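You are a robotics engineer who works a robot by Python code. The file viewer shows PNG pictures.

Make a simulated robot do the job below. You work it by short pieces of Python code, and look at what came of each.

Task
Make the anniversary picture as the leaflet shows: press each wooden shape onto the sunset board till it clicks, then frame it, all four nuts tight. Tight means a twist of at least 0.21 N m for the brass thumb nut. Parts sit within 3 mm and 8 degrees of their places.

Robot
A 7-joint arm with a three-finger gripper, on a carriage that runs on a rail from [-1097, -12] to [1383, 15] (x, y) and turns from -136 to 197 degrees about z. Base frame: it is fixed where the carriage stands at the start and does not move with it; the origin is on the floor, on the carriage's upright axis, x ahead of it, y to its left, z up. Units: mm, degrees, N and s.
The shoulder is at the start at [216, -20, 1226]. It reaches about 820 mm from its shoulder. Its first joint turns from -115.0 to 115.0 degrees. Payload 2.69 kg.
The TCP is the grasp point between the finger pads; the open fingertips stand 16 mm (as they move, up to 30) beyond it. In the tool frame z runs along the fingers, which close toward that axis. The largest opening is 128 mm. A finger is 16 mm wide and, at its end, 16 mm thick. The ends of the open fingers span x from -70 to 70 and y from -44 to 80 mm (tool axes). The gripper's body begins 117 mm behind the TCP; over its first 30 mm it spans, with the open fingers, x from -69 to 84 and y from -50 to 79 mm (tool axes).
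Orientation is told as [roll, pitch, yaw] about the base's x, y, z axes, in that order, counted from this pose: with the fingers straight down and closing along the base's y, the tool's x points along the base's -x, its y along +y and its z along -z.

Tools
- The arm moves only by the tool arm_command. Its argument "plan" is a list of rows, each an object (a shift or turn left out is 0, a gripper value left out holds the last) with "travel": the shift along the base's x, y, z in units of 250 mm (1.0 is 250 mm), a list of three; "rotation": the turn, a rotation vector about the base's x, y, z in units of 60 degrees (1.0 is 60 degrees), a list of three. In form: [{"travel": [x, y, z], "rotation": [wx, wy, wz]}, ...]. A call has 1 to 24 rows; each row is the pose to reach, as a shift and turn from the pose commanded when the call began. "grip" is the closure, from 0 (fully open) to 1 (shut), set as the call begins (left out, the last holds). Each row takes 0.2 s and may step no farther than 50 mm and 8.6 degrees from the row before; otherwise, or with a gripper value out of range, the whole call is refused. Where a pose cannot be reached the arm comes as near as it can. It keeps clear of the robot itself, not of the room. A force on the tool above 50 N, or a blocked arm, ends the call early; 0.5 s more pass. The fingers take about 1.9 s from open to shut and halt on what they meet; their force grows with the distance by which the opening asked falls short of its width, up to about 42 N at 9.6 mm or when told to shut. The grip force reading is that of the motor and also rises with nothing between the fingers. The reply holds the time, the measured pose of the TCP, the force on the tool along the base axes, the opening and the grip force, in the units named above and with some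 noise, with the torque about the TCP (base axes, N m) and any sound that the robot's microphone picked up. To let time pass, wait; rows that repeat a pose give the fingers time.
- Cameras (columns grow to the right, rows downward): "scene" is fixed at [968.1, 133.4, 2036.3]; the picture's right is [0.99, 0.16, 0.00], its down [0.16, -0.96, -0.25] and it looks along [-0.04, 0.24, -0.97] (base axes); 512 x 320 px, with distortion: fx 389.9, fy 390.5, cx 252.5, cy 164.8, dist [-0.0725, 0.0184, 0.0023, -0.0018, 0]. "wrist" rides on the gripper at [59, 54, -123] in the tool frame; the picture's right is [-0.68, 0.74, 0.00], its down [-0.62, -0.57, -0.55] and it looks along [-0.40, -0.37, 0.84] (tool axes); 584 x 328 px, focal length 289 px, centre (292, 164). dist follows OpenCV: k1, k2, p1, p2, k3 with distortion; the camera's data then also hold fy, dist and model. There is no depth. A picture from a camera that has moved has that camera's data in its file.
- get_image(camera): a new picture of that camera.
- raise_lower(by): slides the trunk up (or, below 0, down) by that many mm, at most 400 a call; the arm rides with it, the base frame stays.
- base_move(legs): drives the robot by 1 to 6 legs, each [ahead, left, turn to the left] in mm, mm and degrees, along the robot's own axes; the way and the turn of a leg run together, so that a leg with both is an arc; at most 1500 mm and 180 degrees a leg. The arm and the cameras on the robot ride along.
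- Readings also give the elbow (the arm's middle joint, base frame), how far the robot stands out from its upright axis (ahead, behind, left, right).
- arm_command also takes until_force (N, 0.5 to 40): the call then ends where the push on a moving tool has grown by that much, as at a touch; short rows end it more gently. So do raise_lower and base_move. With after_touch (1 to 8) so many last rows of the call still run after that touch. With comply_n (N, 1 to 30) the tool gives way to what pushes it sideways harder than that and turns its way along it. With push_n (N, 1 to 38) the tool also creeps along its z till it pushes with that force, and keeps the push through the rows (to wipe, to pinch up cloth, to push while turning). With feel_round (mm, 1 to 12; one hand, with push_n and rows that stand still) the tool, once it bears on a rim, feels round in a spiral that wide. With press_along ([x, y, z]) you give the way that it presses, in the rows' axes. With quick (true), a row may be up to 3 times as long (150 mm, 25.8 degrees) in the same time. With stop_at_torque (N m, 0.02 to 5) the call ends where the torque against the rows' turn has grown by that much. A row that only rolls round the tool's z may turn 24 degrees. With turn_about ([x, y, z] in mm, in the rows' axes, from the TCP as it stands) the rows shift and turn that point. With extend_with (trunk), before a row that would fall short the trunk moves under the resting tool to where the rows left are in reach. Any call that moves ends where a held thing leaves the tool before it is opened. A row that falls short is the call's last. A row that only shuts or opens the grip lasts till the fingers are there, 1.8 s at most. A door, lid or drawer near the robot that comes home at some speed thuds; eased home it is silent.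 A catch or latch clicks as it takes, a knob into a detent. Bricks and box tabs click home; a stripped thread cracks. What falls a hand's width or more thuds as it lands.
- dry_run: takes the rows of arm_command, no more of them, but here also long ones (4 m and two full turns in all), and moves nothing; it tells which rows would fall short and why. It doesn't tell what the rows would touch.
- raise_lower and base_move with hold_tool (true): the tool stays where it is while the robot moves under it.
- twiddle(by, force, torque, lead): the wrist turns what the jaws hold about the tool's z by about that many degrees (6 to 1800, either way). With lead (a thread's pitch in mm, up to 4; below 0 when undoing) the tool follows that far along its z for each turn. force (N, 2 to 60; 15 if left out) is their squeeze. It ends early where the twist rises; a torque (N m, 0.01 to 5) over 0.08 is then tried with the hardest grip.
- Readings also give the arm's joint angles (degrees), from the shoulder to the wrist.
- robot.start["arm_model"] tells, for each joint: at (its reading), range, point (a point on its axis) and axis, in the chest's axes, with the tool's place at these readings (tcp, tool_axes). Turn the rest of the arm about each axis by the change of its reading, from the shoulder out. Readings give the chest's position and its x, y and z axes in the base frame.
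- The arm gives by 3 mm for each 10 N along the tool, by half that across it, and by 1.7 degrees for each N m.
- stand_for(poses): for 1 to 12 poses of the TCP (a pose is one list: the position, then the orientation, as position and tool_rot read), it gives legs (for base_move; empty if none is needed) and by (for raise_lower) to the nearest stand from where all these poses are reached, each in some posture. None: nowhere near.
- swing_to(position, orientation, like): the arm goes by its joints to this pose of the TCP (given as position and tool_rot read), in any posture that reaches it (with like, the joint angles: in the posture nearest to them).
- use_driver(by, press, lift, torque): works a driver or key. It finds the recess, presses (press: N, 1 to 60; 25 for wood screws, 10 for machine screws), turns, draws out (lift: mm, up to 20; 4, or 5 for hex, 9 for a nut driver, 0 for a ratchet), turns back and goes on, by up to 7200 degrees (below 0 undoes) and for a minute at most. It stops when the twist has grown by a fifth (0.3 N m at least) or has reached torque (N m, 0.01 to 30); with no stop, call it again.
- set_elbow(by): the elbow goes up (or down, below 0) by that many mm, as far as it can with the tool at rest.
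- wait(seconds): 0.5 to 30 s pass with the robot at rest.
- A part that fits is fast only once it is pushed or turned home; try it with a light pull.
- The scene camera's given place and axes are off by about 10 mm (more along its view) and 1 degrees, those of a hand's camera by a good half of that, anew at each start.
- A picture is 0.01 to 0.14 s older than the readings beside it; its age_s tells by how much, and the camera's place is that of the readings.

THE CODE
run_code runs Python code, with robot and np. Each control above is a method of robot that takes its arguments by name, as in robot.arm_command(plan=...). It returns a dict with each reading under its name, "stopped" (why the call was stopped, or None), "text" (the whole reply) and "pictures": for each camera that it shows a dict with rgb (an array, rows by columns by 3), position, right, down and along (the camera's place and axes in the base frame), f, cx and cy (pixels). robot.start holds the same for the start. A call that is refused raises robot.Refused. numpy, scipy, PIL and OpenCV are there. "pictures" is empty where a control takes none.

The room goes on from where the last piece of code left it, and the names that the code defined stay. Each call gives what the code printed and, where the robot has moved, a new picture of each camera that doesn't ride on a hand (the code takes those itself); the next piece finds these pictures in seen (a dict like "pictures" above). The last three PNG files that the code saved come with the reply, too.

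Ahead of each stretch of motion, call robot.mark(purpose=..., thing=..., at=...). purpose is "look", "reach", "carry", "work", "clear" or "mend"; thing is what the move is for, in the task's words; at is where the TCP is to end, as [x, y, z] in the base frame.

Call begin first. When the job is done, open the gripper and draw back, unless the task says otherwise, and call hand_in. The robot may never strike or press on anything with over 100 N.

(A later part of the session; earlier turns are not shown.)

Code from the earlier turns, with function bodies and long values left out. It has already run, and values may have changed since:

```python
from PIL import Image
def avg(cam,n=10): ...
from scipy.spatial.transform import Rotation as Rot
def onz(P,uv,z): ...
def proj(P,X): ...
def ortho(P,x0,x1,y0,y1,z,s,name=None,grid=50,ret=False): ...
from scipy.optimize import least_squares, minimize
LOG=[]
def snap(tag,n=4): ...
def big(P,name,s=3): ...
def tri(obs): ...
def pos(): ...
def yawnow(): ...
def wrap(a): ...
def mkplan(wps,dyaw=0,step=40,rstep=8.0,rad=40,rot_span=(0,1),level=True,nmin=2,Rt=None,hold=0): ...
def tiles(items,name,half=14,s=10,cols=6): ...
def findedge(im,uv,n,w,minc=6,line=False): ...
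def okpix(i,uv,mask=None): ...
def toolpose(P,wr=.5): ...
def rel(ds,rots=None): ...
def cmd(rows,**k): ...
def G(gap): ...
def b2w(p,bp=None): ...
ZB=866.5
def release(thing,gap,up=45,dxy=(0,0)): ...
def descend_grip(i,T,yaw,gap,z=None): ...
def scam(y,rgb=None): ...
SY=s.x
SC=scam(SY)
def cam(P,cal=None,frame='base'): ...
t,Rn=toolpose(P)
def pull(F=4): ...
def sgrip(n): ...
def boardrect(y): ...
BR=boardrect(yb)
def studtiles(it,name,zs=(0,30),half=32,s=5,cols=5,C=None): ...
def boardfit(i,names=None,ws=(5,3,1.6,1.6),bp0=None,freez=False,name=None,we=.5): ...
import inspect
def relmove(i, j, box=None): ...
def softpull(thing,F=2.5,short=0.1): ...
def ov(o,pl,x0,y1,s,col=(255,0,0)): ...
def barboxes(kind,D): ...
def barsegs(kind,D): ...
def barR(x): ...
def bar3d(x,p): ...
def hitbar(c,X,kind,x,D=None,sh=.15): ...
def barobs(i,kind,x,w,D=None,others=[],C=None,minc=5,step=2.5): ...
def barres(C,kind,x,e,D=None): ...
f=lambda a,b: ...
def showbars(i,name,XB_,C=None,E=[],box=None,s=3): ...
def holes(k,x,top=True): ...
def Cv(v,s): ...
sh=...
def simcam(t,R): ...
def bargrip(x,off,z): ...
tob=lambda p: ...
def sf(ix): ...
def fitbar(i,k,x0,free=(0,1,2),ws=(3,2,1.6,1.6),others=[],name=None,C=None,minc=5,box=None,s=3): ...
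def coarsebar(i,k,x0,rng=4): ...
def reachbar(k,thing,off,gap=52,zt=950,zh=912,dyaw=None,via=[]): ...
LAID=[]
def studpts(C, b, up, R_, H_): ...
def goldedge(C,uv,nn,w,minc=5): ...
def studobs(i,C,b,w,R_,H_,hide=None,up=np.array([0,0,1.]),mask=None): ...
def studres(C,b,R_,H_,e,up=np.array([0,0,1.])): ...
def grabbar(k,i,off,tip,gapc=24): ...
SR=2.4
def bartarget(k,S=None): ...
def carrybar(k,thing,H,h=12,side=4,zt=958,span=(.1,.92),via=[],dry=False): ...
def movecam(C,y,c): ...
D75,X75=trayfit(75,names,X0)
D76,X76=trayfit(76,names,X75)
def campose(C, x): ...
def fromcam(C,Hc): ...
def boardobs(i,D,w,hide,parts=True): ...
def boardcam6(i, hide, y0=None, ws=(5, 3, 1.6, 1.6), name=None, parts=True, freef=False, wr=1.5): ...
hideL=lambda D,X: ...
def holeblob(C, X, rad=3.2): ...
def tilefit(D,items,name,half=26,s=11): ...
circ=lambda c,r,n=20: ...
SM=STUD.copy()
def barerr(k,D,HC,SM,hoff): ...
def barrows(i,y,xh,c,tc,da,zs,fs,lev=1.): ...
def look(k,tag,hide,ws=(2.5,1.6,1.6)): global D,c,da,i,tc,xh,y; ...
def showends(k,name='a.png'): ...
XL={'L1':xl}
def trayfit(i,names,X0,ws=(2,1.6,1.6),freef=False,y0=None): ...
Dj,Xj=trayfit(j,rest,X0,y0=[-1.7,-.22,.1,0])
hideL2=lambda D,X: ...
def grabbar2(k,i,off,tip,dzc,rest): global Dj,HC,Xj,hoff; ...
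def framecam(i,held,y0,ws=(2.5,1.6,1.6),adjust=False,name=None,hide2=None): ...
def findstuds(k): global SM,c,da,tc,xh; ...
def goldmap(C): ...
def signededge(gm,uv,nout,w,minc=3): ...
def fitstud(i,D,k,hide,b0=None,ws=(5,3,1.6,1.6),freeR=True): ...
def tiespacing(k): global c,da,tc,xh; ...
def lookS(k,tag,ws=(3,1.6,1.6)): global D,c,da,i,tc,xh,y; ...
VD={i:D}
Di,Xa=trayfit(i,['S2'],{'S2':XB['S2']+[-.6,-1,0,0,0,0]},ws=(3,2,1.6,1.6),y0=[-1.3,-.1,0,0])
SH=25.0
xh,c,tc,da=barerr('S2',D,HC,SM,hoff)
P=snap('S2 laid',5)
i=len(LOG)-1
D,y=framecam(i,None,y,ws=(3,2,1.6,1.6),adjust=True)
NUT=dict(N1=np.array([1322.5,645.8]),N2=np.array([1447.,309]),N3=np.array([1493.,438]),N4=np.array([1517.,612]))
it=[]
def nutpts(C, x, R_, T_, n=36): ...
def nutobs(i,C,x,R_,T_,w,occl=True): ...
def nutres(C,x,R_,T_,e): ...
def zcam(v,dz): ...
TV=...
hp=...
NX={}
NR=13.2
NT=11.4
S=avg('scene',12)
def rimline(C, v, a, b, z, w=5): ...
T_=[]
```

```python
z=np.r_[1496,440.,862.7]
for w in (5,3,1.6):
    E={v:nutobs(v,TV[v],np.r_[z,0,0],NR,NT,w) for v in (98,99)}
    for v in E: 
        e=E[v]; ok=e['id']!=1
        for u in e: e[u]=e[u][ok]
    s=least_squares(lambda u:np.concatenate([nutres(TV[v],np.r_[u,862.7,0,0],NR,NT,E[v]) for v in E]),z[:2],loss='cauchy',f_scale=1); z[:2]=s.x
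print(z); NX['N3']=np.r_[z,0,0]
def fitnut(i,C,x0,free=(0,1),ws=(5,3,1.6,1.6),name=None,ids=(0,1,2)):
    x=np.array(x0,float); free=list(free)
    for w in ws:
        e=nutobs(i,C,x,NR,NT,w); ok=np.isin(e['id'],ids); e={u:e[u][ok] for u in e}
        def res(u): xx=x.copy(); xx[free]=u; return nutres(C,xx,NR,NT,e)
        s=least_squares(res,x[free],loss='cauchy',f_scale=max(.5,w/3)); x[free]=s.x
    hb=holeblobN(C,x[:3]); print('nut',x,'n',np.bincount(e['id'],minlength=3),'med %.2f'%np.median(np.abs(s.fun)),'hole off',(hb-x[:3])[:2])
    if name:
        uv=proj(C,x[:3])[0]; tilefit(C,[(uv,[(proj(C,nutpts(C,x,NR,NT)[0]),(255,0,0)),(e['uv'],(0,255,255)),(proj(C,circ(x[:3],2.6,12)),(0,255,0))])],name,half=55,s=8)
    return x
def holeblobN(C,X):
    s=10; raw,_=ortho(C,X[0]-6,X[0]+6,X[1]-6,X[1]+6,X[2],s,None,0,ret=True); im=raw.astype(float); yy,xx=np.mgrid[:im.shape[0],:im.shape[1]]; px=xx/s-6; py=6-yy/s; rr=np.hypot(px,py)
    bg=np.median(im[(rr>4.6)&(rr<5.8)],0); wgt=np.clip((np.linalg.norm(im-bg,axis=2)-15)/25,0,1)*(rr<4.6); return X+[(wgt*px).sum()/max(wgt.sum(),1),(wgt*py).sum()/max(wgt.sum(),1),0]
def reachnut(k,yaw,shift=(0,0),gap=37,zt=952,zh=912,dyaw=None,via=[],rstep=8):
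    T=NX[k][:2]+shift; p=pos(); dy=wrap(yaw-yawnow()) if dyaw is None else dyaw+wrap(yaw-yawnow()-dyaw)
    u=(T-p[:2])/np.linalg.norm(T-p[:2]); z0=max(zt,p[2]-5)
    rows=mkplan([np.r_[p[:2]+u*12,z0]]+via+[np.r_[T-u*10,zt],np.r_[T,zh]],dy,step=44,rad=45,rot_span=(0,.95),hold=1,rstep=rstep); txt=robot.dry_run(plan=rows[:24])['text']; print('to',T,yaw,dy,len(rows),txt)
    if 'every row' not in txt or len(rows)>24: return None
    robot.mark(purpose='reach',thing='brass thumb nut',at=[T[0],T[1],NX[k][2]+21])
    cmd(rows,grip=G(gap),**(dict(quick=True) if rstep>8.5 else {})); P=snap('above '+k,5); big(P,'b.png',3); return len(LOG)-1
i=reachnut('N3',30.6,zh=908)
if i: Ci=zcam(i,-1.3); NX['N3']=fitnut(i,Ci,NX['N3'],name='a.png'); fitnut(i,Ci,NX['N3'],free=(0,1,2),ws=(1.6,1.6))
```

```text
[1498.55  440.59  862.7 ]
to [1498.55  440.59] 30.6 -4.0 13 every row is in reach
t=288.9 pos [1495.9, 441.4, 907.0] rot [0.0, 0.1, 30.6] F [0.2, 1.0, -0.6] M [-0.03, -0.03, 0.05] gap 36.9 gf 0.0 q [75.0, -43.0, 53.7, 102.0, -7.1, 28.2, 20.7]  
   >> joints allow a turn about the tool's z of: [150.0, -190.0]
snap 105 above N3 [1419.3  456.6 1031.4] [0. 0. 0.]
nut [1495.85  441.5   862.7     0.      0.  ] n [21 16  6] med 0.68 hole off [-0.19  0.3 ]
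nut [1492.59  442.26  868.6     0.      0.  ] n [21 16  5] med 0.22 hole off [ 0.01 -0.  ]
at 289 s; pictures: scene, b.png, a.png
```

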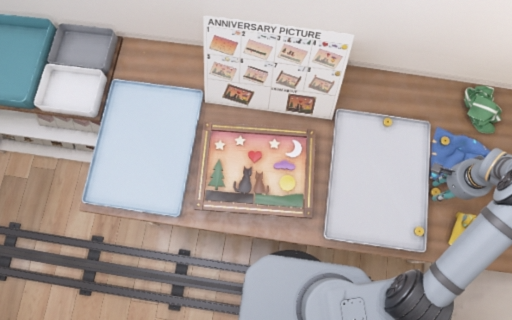

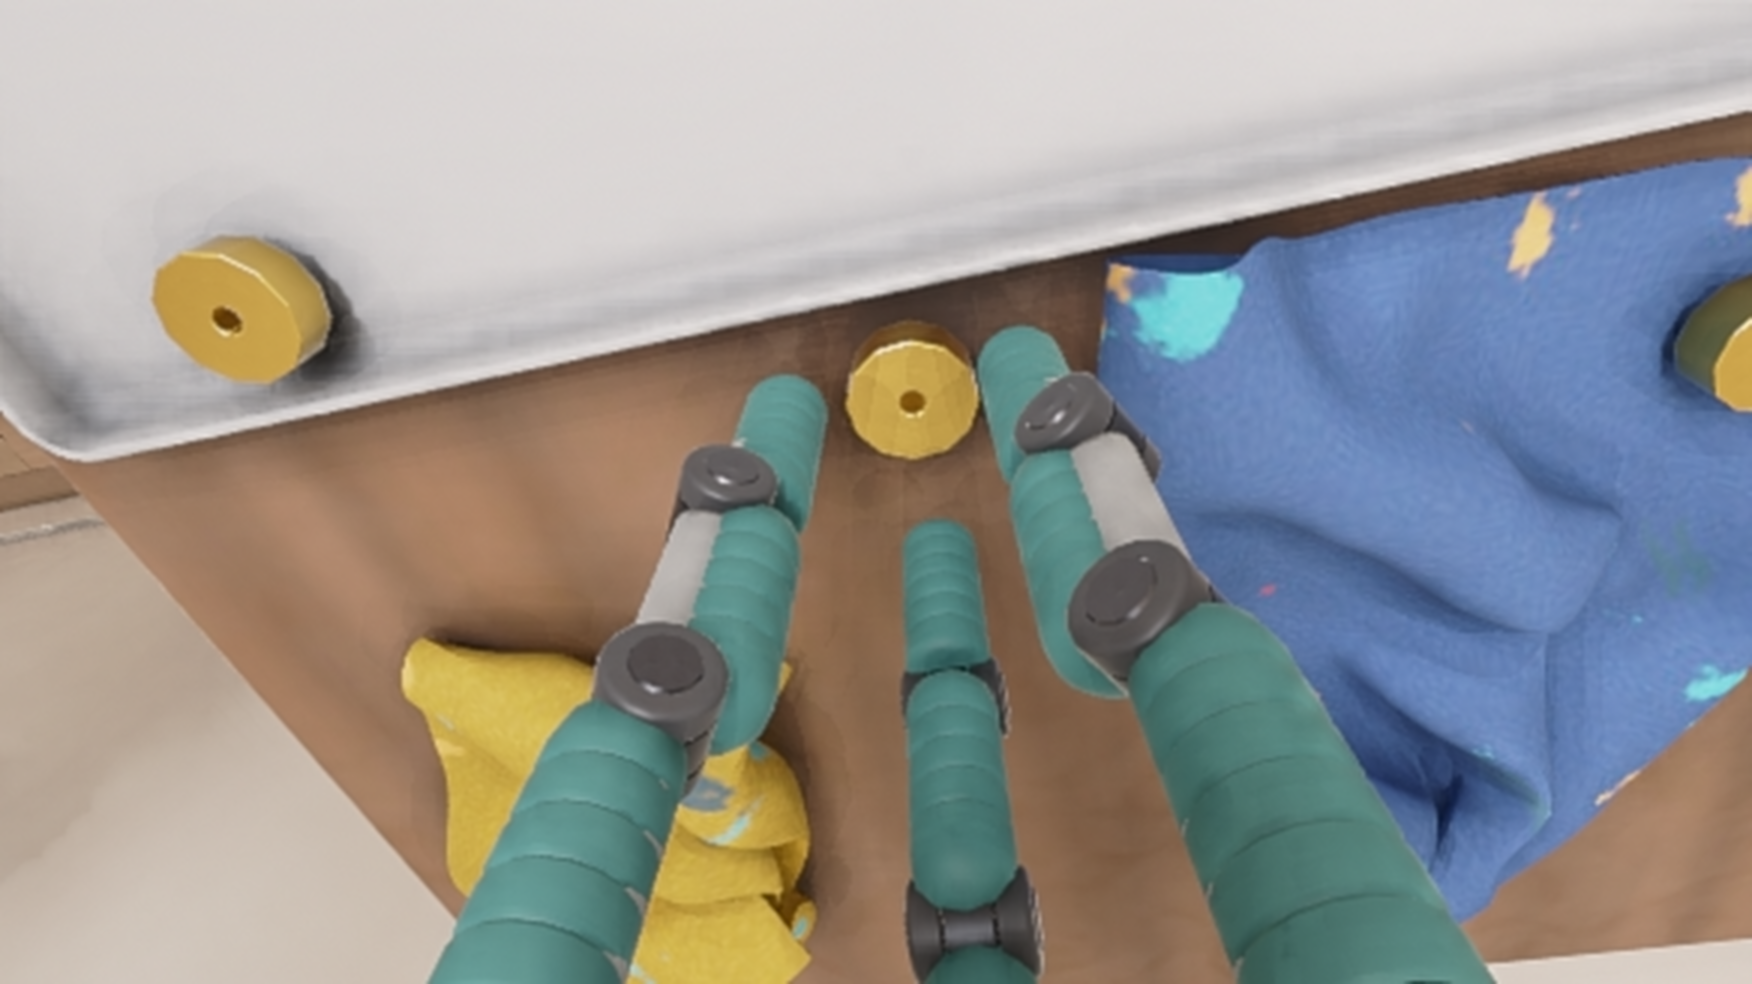

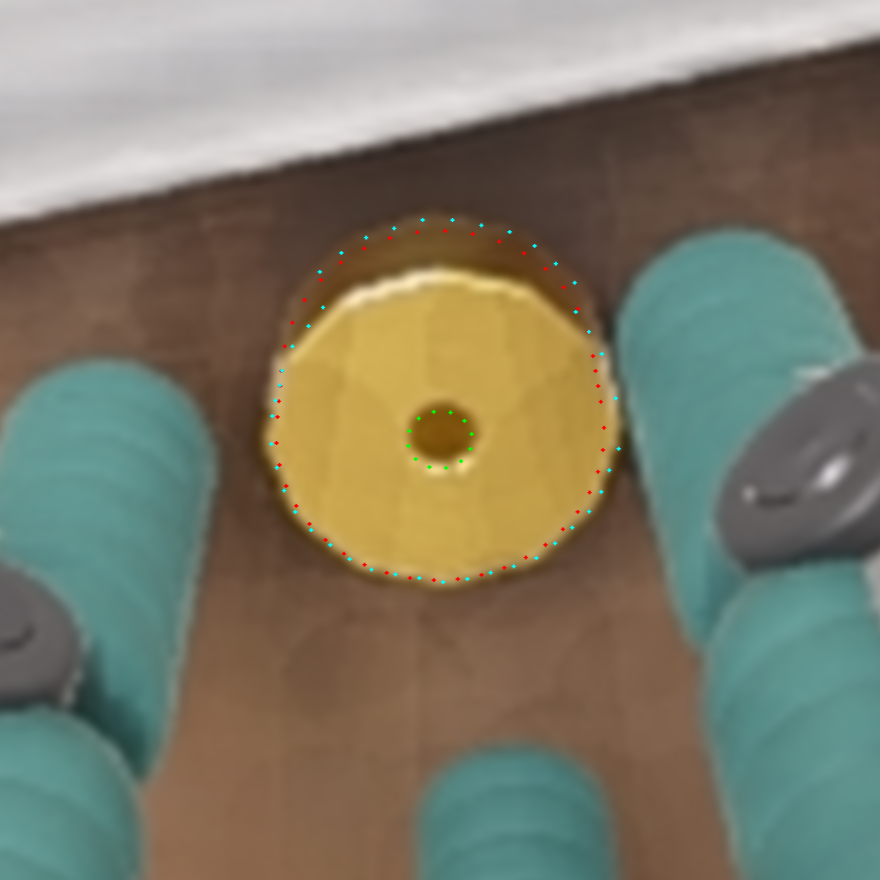

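```python
def fitnutRT(i,C,x0,ws=(4,2.5,1.6,1.6)):
    z=np.r_[x0[:2],NR,NT]
    for w in ws:
        e=nutobs(i,C,np.r_[z[:2],x0[2:]],z[2],z[3],w); s=least_squares(lambda u:nutres(C,np.r_[u[:2],x0[2:]],u[2],u[3],e),z,loss='cauchy',f_scale=.5); z=s.x
    print('xy,R,T',z,'med %.2f'%np.median(np.abs(s.fun)),'hole',(holeblobN(C,np.r_[z[:2],x0[2]])[:2]-z[:2])); return z
z2=fitnutRT(i,Ci,NX['N2']); print(NX['N2'])
z3=fitnutRT(i,Ci,np.r_[1494.5,442,865.5,0,0])
uv105=proj(Ci,holeblobN(Ci,np.r_[z2[:2],NX['N2'][2]]))[0]
ob=[(TV[v],proj(cam(v),np.r_[NUT['N2'],861])[0]+(np.array(p)-219.5)/5) for (q,v),p in hp.items() if q=='N2']+[(Ci,uv105)]; print('N2 tri',tri(ob))
# N3 from silhouettes in three views
for R_ in (13.2,13.6):
    z=np.r_[1495,441.5,865.]; Cs={98:TV[98],99:TV[99],i:Ci}
    for w in (3,1.6,1.6):
        E={v:nutobs(v,Cs[v],np.r_[z,0,0],R_,NT,w) for v in Cs}
        for v in (98,99):
            ok=E[v]['id']!=1; E[v]={u:E[v][u][ok] for u in E[v]}
        s=least_squares(lambda u:np.concatenate([nutres(Cs[v],np.r_[u,0,0],R_,NT,E[v]) for v in E]),z,loss='cauchy',f_scale=.5); z=s.x
    print(R_,z,np.median(np.abs(s.fun)))
# table height from the board's side face
Dv=VD[97]; p=np.array([BR[0]*(1-t)+BR[3]*t for t in np.linspace(.15,.85,15)])
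tilefit(Dv,[(proj(Dv,np.r_[p[7],858])[0],[(proj(Dv,np.c_[p,np.full(15,zz)]),col) for zz,col in ((850,(255,0,0)),(853,(0,255,0)),(866.5,(0,0,255)))])],'a.png',half=30,s=14)
```

```text
xy,R,T [1447.12  311.53   13.56   10.76] med 0.18 hole [ 0.13 -0.29]
[1449.61  309.76  866.9     0.      0.  ]
xy,R,T [1494.12  442.05   13.52   11.23] med 0.19 hole [ 0.09 -0.04]
N2 tri (array([1447.76,  311.37,  867.97]), [array([0.5, 0.5]), array([-0.4, -0.2]), array([-0.2, -1.2]), array([-0.4,  1.4])])
13.2 [1493.26  442.16  867.21] 0.34200227195581057
13.6 [1494.1   442.03  865.67] 0.3198610174210496
at 289 s; pictures: a.png
```

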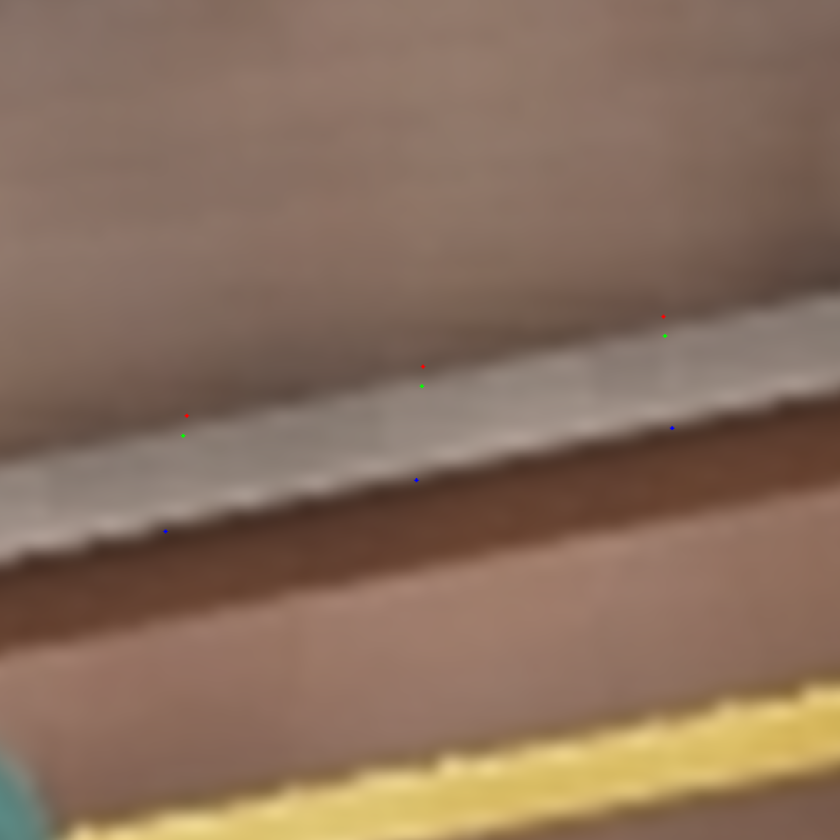

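```python
NR=13.55; NT=11.2; NH=13.3
NX['N3']=np.r_[1494.2,442.05,865.4,0,0]
def grabnut(k,i,dzc=-1.3,depth=9):
    r=descend_grip(i,NX[k][:2],yawnow(),14,NX[k][2]-depth+30-dzc)
    return heldnut(k,dzc)
def heldnut(k,dzc=-1.3):
    global HN
    P=snap(k+' gripped',5); j=len(LOG)-1; t,R=toolpose(P); C=zcam(j,dzc)
    x=fitnut(j,C,np.r_[t[:2],NX[k][2],0,0],ws=(3,1.6,1.6),name='a.png'); hb=holeblobN(C,x[:3])
    HN=R.T@(hb-[0,0,dzc]-t); print('nut top centre in hand',HN,'outline',R.T@(x[:3]-[0,0,dzc]-t)); return HN
grabnut('N3',i)
```

```text
t=289.8 pos [1494.3, 440.5, 888.2] rot [0.0, 0.0, 30.6] F [0.5, 0.2, -0.2] M [-0.01, 0.01, 0.03] gap 36.9 gf 0.1 q [74.7, -43.0, 56.9, 101.3, -6.3, 25.3, 21.8]  
   >> joints allow a turn about the tool's z of: [150.0, -190.0]
t=290.8 pos [1494.4, 440.6, 888.3] rot [0.0, 0.0, 30.6] F [0.5, -0.3, -1.0] M [-0.01, 0.0, 0.05] gap 26.4 gf 39.5 q [74.6, -43.0, 56.9, 101.3, -6.3, 25.3, 21.9]  
   >> mean force: [-0.12, 0.25, 0.06]
   >> joints allow a turn about the tool's z of: [150.0, -190.0]
snap 106 N3 gripped [1416.7  456.7 1011.4] [0. 0. 0.]
nut [1494.81  441.46  865.4     0.      0.  ] n [5 9 0] med 0.20 hole off [-0.04 -0.23]
nut top centre in hand [ 0.37  0.29 21.36] outline [ 0.22  0.46 21.36]
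at 291 s; pictures: scene, a.png
```

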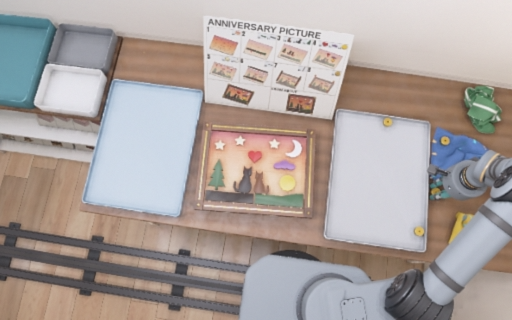

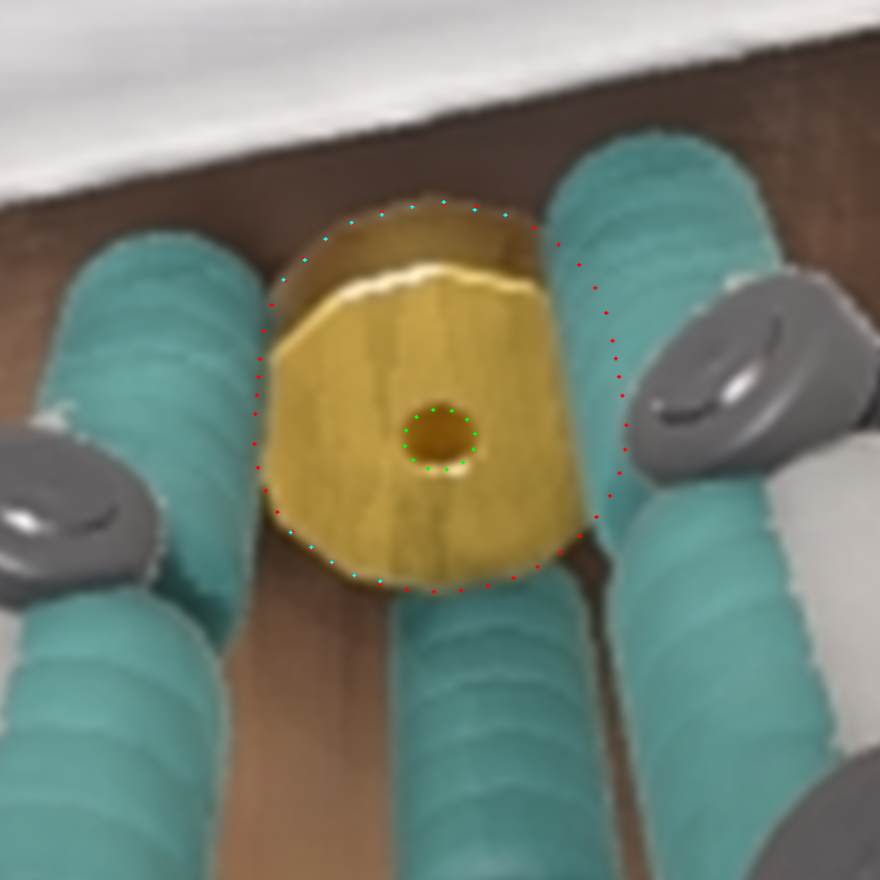

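```python
def carrynut(k,q,yaw,dyaw=None,side=11,h=12,zt=955,via=[],rstep=8,dry=False):
    az=np.radians(yaw+137.5); T=np.r_[b2w(SM[q][None],np.array([-.5,-.5,-.15]))[0]-side*np.array([np.cos(az),np.sin(az)]),ZB+SH+h+NH+HN[2]+1.3]
    p=pos(); dy=wrap(yaw-yawnow()) if dyaw is None else dyaw+wrap(yaw-yawnow()-dyaw)
    rows=mkplan([[p[0],p[1],zt]]+via+[[T[0],T[1],zt],T],dy,step=44,rad=40,rot_span=(.04,.96),hold=1,rstep=rstep)
    txt=robot.dry_run(plan=rows[:24])['text']; print('to',T,yaw,dy,len(rows),txt)
    if dry or 'every row' not in txt or len(rows)>24: return None
    robot.mark(purpose='carry',thing='brass thumb nut',at=[*SM[q],ZB+SH+NH+HN[2]])
    r=cmd(rows,**(dict(quick=True) if rstep>8.5 else {})); P=snap(k+' over stud',5); big(P,'b.png',3); return len(LOG)-1
def nutinmap(i,y):
    t,R=toolpose(LOG[i]); R=Rot.from_rotvec(np.radians(y[3:6])).as_matrix()@R; t=t+y[:3]; return t+R@HN,t+R@(HN+[0,0,NH]),R
def hidenut(D,X,top,R_=15.):
    c=D['position']; o=np.zeros(len(X),bool)
    for dz in (0,4,8,12):
        f=(top[2]-dz-X[:,2])/(c[2]-X[:,2]); Q=X[:,:2]+(c[:2]-X[:,:2])*f[:,None]; o|=(np.linalg.norm(Q-top[:2],axis=1)<R_)&(f>0)
    return o
i=carrynut('N3',2,150)
if i:
    t0=nutinmap(i,np.array([0,.7,-1.5,0,0,.15]))[0]
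    D,y=framecam(i,None,[0,.7,-1.5,0,0,.15],ws=(4,3,2,1.6,1.6),hide2=lambda D,X:hidenut(D,X,t0),name='a.png')
```

```text
to [1079.94  576.12  939.46] 150 119.39999999999998 19 every row is in reach
t=294.9 pos [1080.4, 576.1, 938.4] rot [-0.4, -0.3, 150.0] F [0.3, 0.2, -0.9] M [0.01, -0.01, 0.0] gap 26.4 gf 41.5 q [39.3, -62.3, 52.9, 91.7, -10.8, 40.7, -46.6]  
   >> joints allow a turn about the tool's z of: [220.0, -120.0]
snap 107 N3 over stud [1105.7  497.5 1062. ] [0. 0. 0.]
frame view 107 [ 1.11  1.32  0.49  0.72 -0.06  0.  ] n 140 med 0.10 sd [0.09 0.27 0.45 0.17 0.17 0.06]
at 295 s; pictures: scene, b.png, a.png
```

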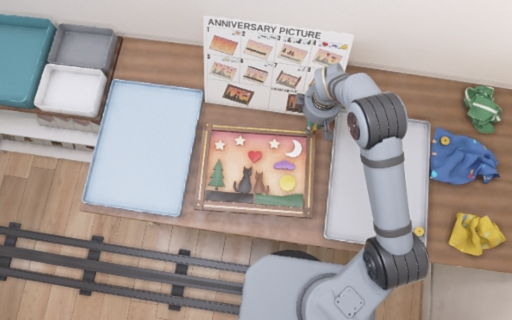

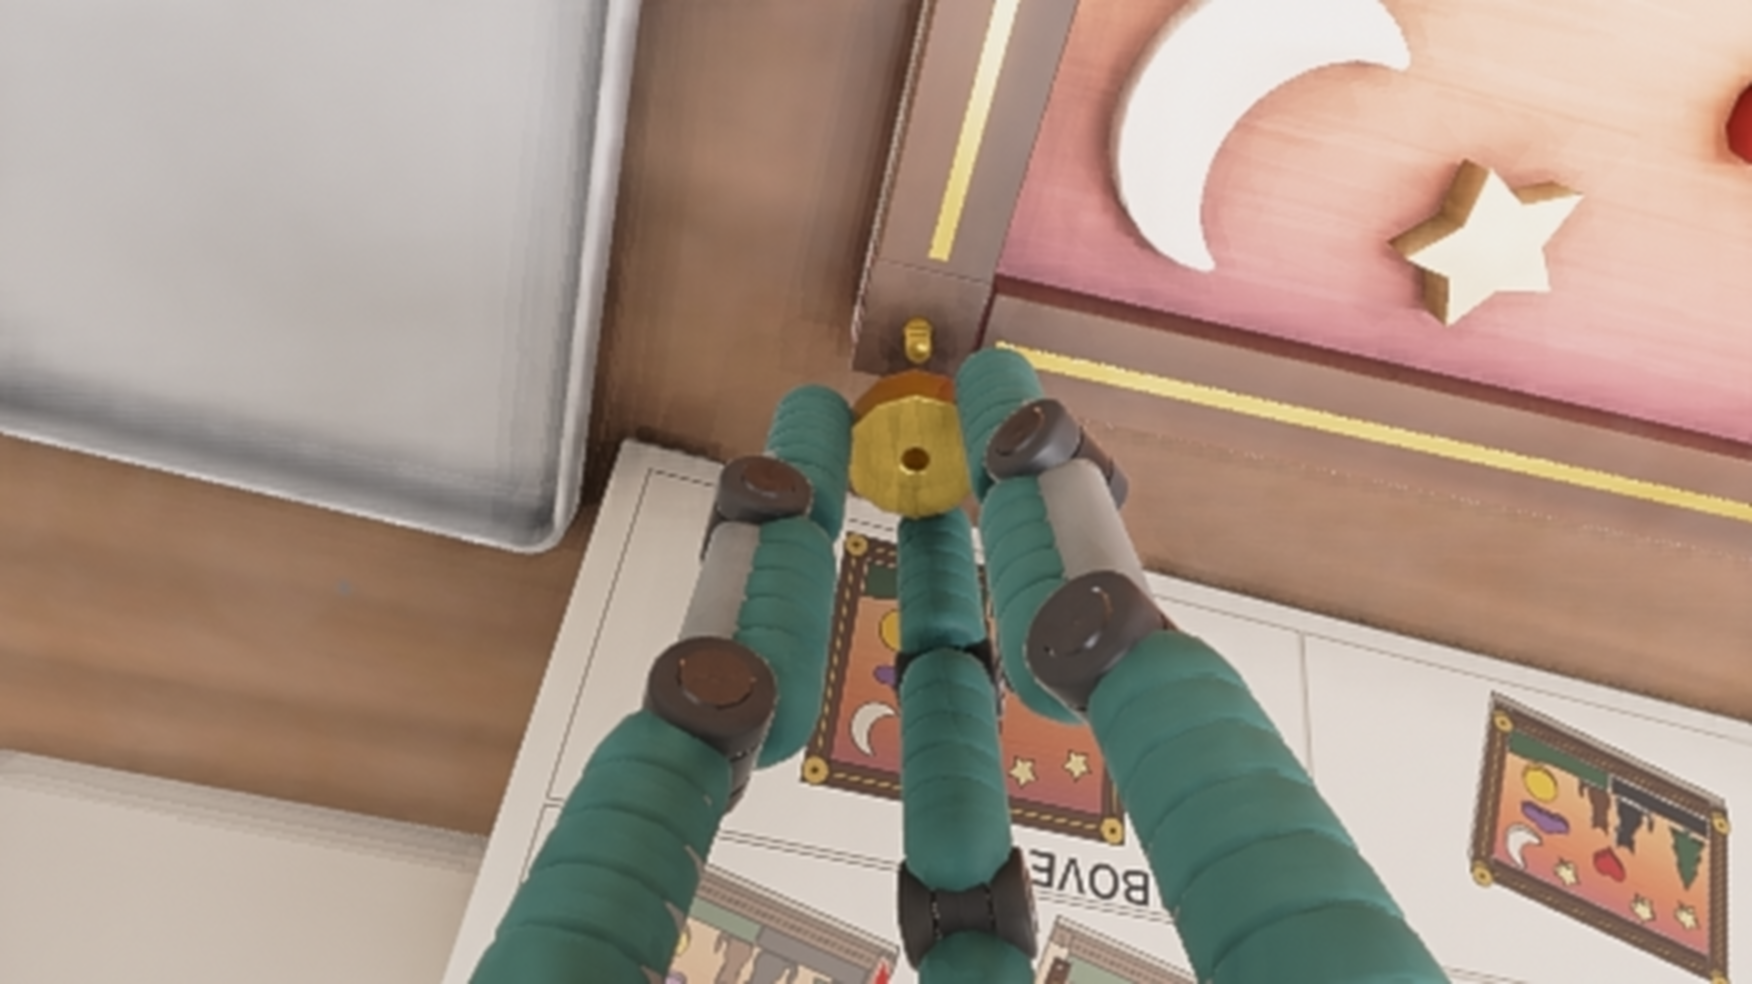

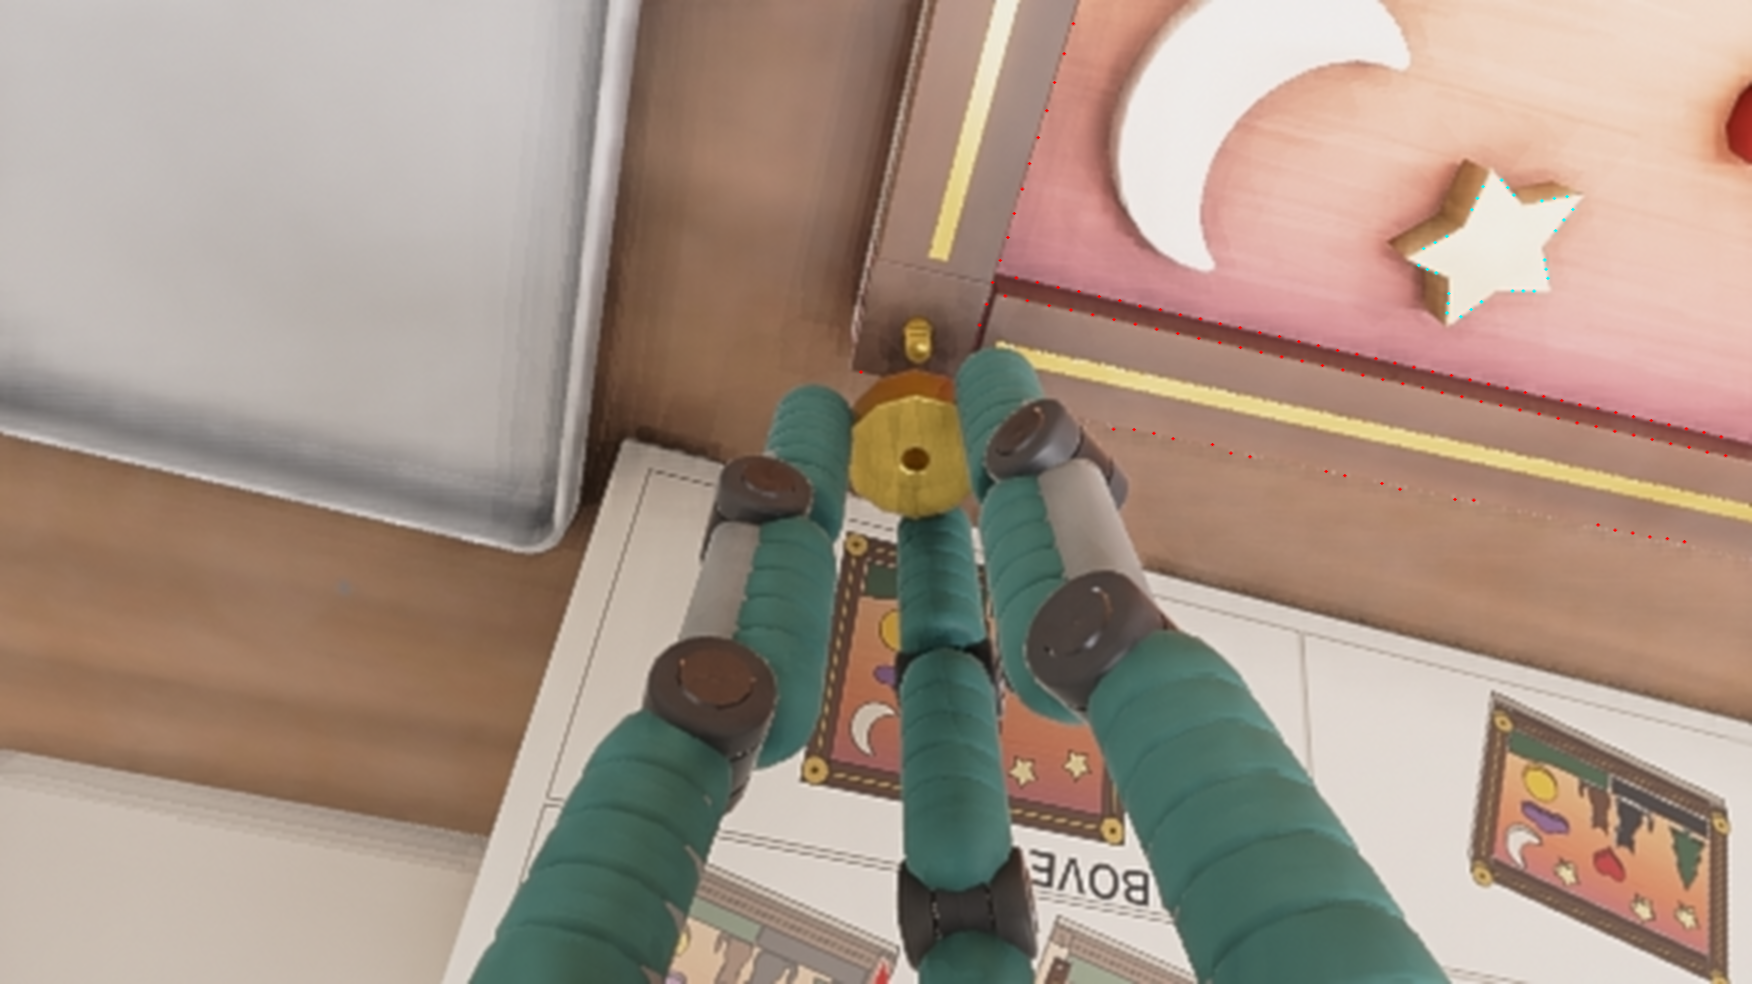

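```python
src=inspect.getsource(framecam).replace('hide2=None):','hide2=None,wr=1.5,wz=0,z0=-1.3):').replace('z[3:5]*1.5,','z[3:5]*wr,(z[2]-z0)*wz,(z[5]-.12)*wr*.5,')
exec(src)
def nutlook(i,y0,q,ws=(3,2,1.6,1.6),stud=True,name='a.png'):
    global D,y,top,bot,Rn
    t0=nutinmap(i,np.array(y0))[0]
    D,y=framecam(i,None,y0,ws=ws,hide2=lambda D,X:hidenut(D,X,t0),wr=6,wz=.6)
    top,bot,Rn=nutinmap(i,y); sets=[]
    if stud:
        global SH
        SH=24.3; yy,es=fitstud(i,D,q,lambda X:hidenut(D,X,top,14.5)|(X[:,2]<ZB+15),b0=SM[q],ws=(3,1.6,1.6)); print('moved',yy-SM[q]); SM[q]=yy; sets=[(es['uv'],(0,255,255))]
    SH=24.3; pts=proj(D,studpts(D,np.r_[SM[q],ZB],np.array([0,0,1.]),SR,SH)[0]); SH=25.
    hb=holeblobN(D,top); print('hole in hand off',(hb-top)[:2],'| nut bottom - stud',bot[:2]-SM[q],'above tip %.2f'%(bot[2]-ZB-SH),'tilt',np.degrees(np.cross([0,0,1],-Rn[:,2])[:2]))
    if name: tilefit(D,[(proj(D,top)[0]+[0,-18],[(pts,(255,0,0)),(proj(D,circ(np.r_[SM[q],ZB+13.4],3.2)),(0,0,255)),(proj(D,circ(top,2.6,12)),(0,255,0))]+sets)],name,half=45,s=10)
nutlook(i,[.8,.8,-1.,0,0,.1],2)
```

```text
frame view 107 [1.11 1.44 0.29 0.69 0.01 0.03] n 142 med 0.10 sd [0.08 0.24 0.24 0.17 0.05 0.03] 
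stud 2 [1083.9   566.22    2.74] off [0.63 0.41] n [8 0 5] med 0.06
moved [ 0.53 -0.32]
hole in hand off [ 0.13 -0.02] | nut bottom - stud [-2.37 11.11] above tip 12.86 tilt [1.13 0.02]
at 295 s; pictures: a.png
```

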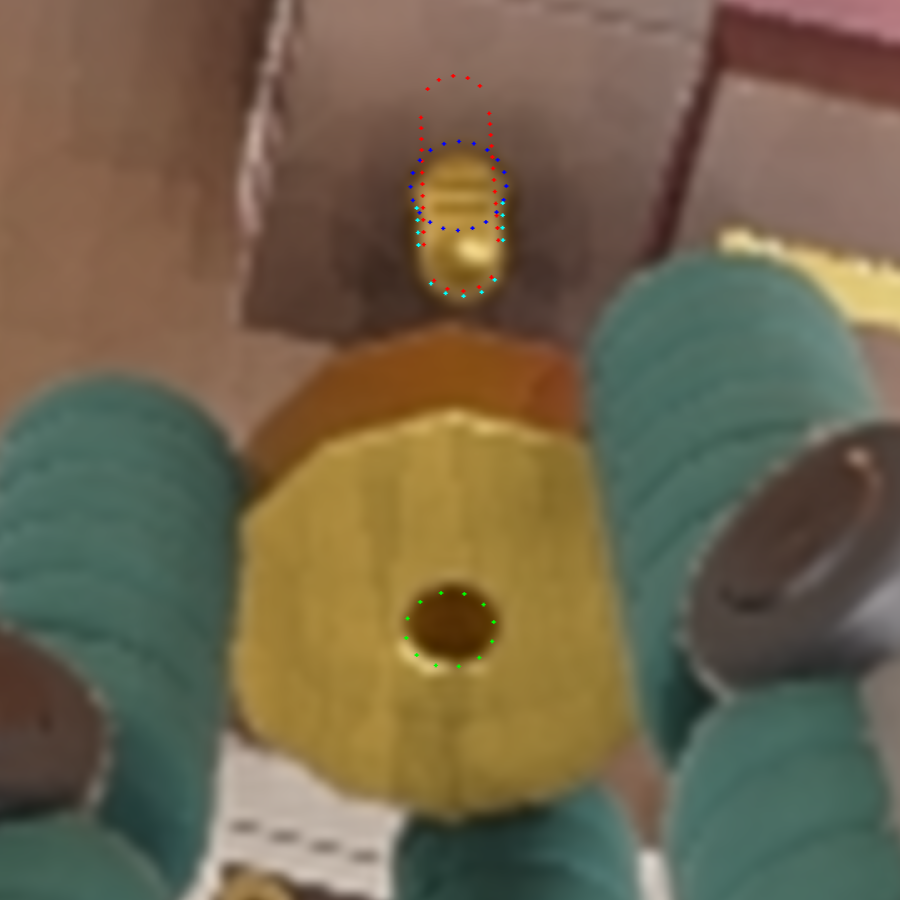

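```python
src=src.replace('z[3:5]*wr,(z[2]-z0)*wz,(z[5]-.12)*wr*.5,','np.tile(np.r_[z[3:5]*wr,(z[2]-z0)*wz,(z[5]-.12)*wr*.5]/20,400),'); exec(src)
nutlook(i,[.8,.8,-1.,0,0,.1],2); print(toolpose(LOG[i],0)[0],toolpose(LOG[i],1)[0])
```

```text
frame view 107 [ 1.08  2.31 -0.41  0.05  0.02  0.06] n 1739 med 0.01 sd [0.09 0.1  0.18 0.05 0.05 0.03] 
stud 2 [1083.95  566.29    2.73] off [0.67 0.48] n [8 0 5] med 0.04
moved [0.04 0.07]
hole in hand off [ 0.13 -0.02] | nut bottom - stud [-2.46 11.52] above tip 12.16 tilt [0.49 0.03]
[1080.12  575.19  939.07] [1080.4  576.1  938.4]
at 295 s; pictures: a.png
```

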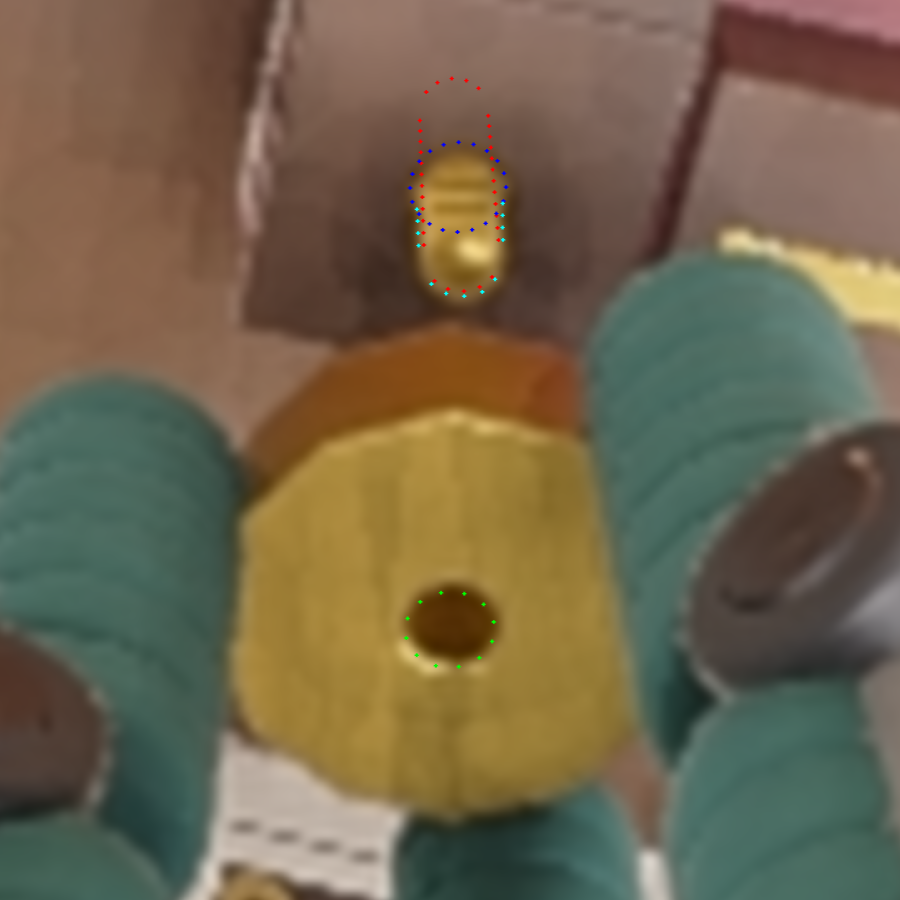

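```python
HN=np.array([.15,.12,21.85])
def nutrows(i,y,q,zs,fs,lev=1.):
    top,bot,Rn=nutinmap(i,y); t=toolpose(LOG[i])[0]+y[:3]; w=np.r_[-np.degrees(np.cross([0,0,1],-Rn[:,2])[:2])*lev,0]; ds=[];rs=[]
    for z,f in zip(zs,fs):
        R=Rot.from_rotvec(np.radians(w*f)).as_matrix(); ds.append(bot+np.r_[(SM[q]-bot[:2])*f,z]+R@(t-bot)-t); rs.append(w*f)
    return rel(ds,rs)
top,bot,Rn=nutinmap(i,y); dz=bot[2]-(ZB+SH+2.5)
r=cmd(nutrows(i,y,2,[-dz*.15,-dz*.5,-dz*.85,-dz,-dz],[.45,.9,1,1,1])); P=snap('N3 close',5); i=len(LOG)-1; nutlook(i,y,2,stud=False)
```

```text
t=296.0 pos [1084.1, 565.1, 931.0] rot [0.3, 0.4, 150.1] F [0.1, 0.4, -1.1] M [-0.03, 0.01, 0.01] gap 26.4 gf 41.8 q [40.1, -63.3, 53.4, 93.4, -9.9, 39.2, -46.3]  
   >> joints allow a turn about the tool's z of: [220.0, -120.0]
snap 108 N3 close [1107.6  488.4 1055.6] [0. 0. 0.]
frame view 108 [ 1.17  1.29 -1.04  0.05  0.01 -0.  ] n 1745 med 0.02 sd [0.08 0.1  0.16 0.05 0.05 0.03] 
hole in hand off [0.2  0.01] | nut bottom - stud [ 0.33 -0.91] above tip 3.52 tilt [-0.47 -0.08]
at 296 s; pictures: scene, a.png
```

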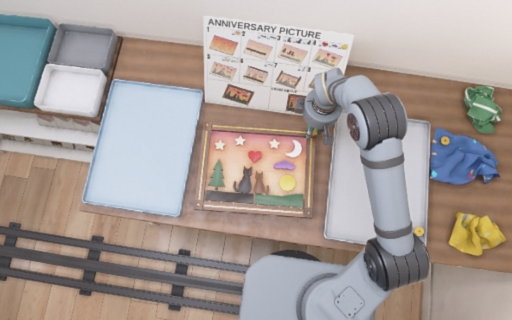

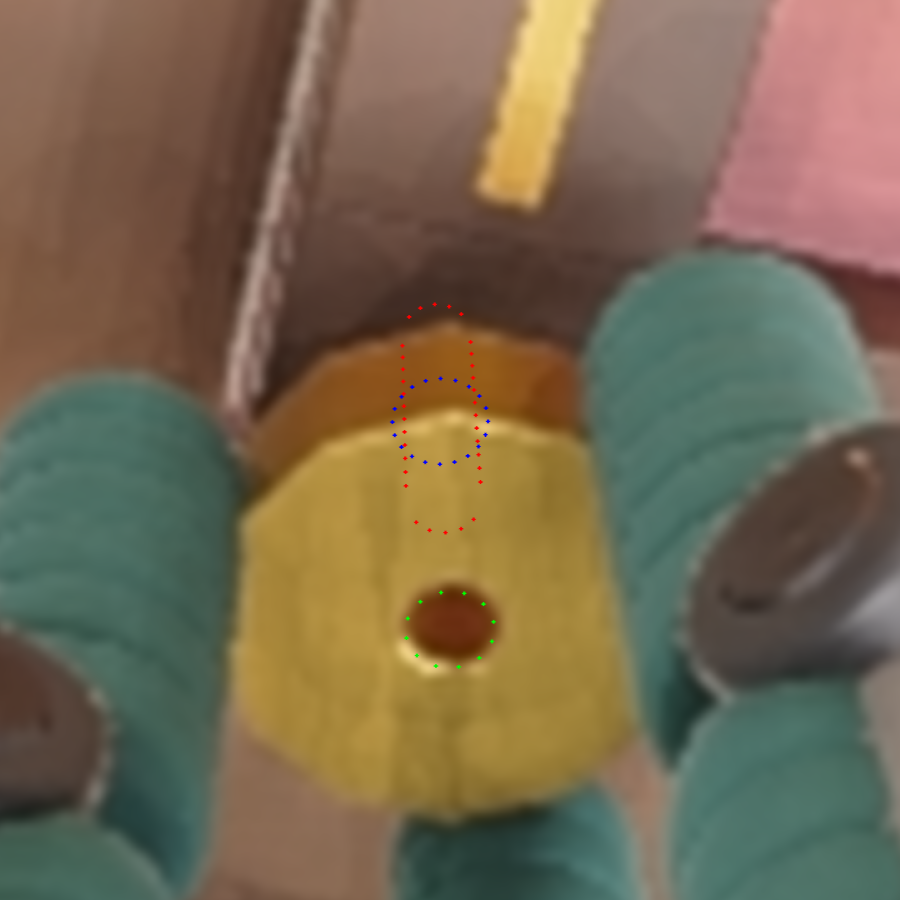

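```python
r=cmd(nutrows(i,y,2,[-1,-2,-3,-4,-5.2,-6.5,-8,-9.5,-11],[1]*9,lev=.5),until_force=3.5); P=snap('N3 touch',5); i=len(LOG)-1; nutlook(i,y,2,stud=False)
```

```text
t=298.3 pos [1082.2, 565.8, 923.5] rot [0.1, -0.1, 149.9] F [1.0, -0.6, -0.8] M [0.01, 0.0, 0.03] gap 26.6 gf 41.8 q [40.3, -63.6, 54.6, 93.4, -9.6, 37.2, -45.5] STOP stopped in row 9: the force on the tool changed by as much as was asked; the commanded pose now lies on the row's line, as far along as the tool got
   >> joints allow a turn about the tool's z of: [220.0, -120.0]
   >> stopped in row 9: the force on the tool changed by as much as was asked; the commanded pose now lies on the row's line, as far along as the tool got
snap 109 N3 touch [1108.4  487.6 1046.5] [0. 0. 0.]
frame view 109 [ 1.49  1.89 -1.96  0.06 -0.03  0.05] n 1728 med 0.02 sd [0.09 0.1  0.17 0.05 0.05 0.04] 
hole in hand off [0.12 0.03] | nut bottom - stud [-0.02  0.39] above tip -5.41 tilt [-0.02  0.05]
at 298 s; pictures: scene, a.png
```

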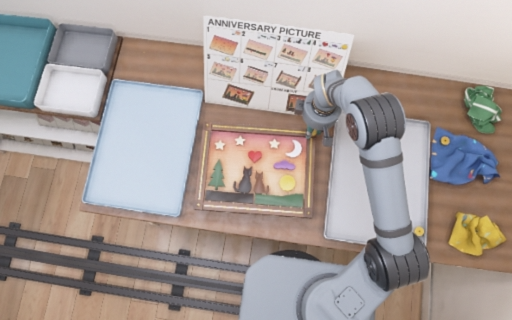

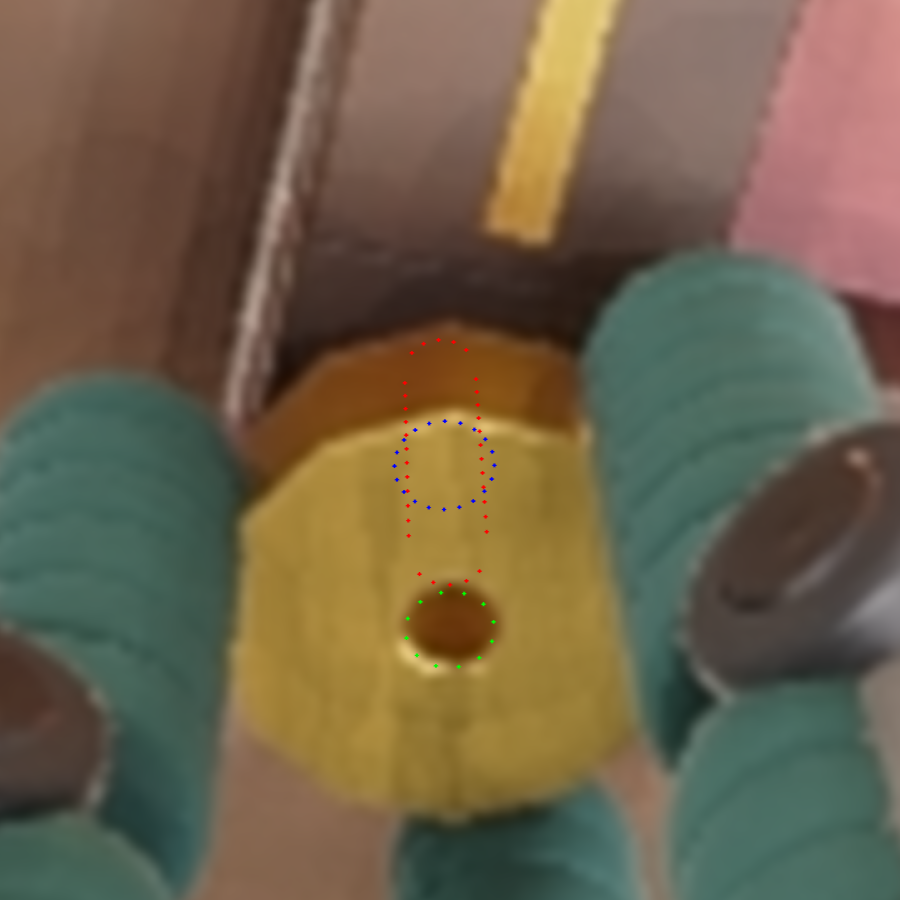

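```python
p=pos(); robot.mark(purpose='work',thing='brass thumb nut (screw it on)',at=[p[0],p[1],p[2]-6])
def turnrows(a,step=21):
    n=int(np.ceil(abs(a)/step))+1; v=np.ones(n); v[0]=v[-1]=.5; an=np.cumsum(v)/v.sum()*a
    return rel([[0,0,0]]*(n+1),[[0,0,-x] for x in list(an)+[a]])
rows=turnrows(200); print(len(rows))
r=cmd(rows,push_n=4,stop_at_torque=.15); P=snap('N3 turned',5); i=len(LOG)-1; big(P,'b.png',2); nutlook(i,[.5,.8,-1.3,0,0,.1],2,stud=False,ws=(4,3,2,1.6,1.6))
```

```text
12
t=301.0 pos [1082.3, 564.9, 921.6] rot [0.0, 0.0, -50.1] F [0.6, -2.0, 2.5] M [-0.01, -0.03, 0.02] gap 26.6 gf 41.7 q [35.3, -57.7, 53.1, 97.8, -8.6, 33.8, 154.5]  
   >> joints allow a turn about the tool's z of: [20.0, -320.0]
snap 110 N3 turned [1087.7  643.1 1044.7] [0. 0. 0.]
frame view 110 [-0.45  1.81 -0.89 -0.04  0.14  0.1 ] n 2060 med 0.01 sd [0.07 0.06 0.11 0.02 0.02 0.02] 
hole in hand off [-0.23  0.13] | nut bottom - stud [-0.43 -0.65] above tip -6.19 tilt [0.02 0.09]
at 301 s; pictures: scene, b.png, a.png
```

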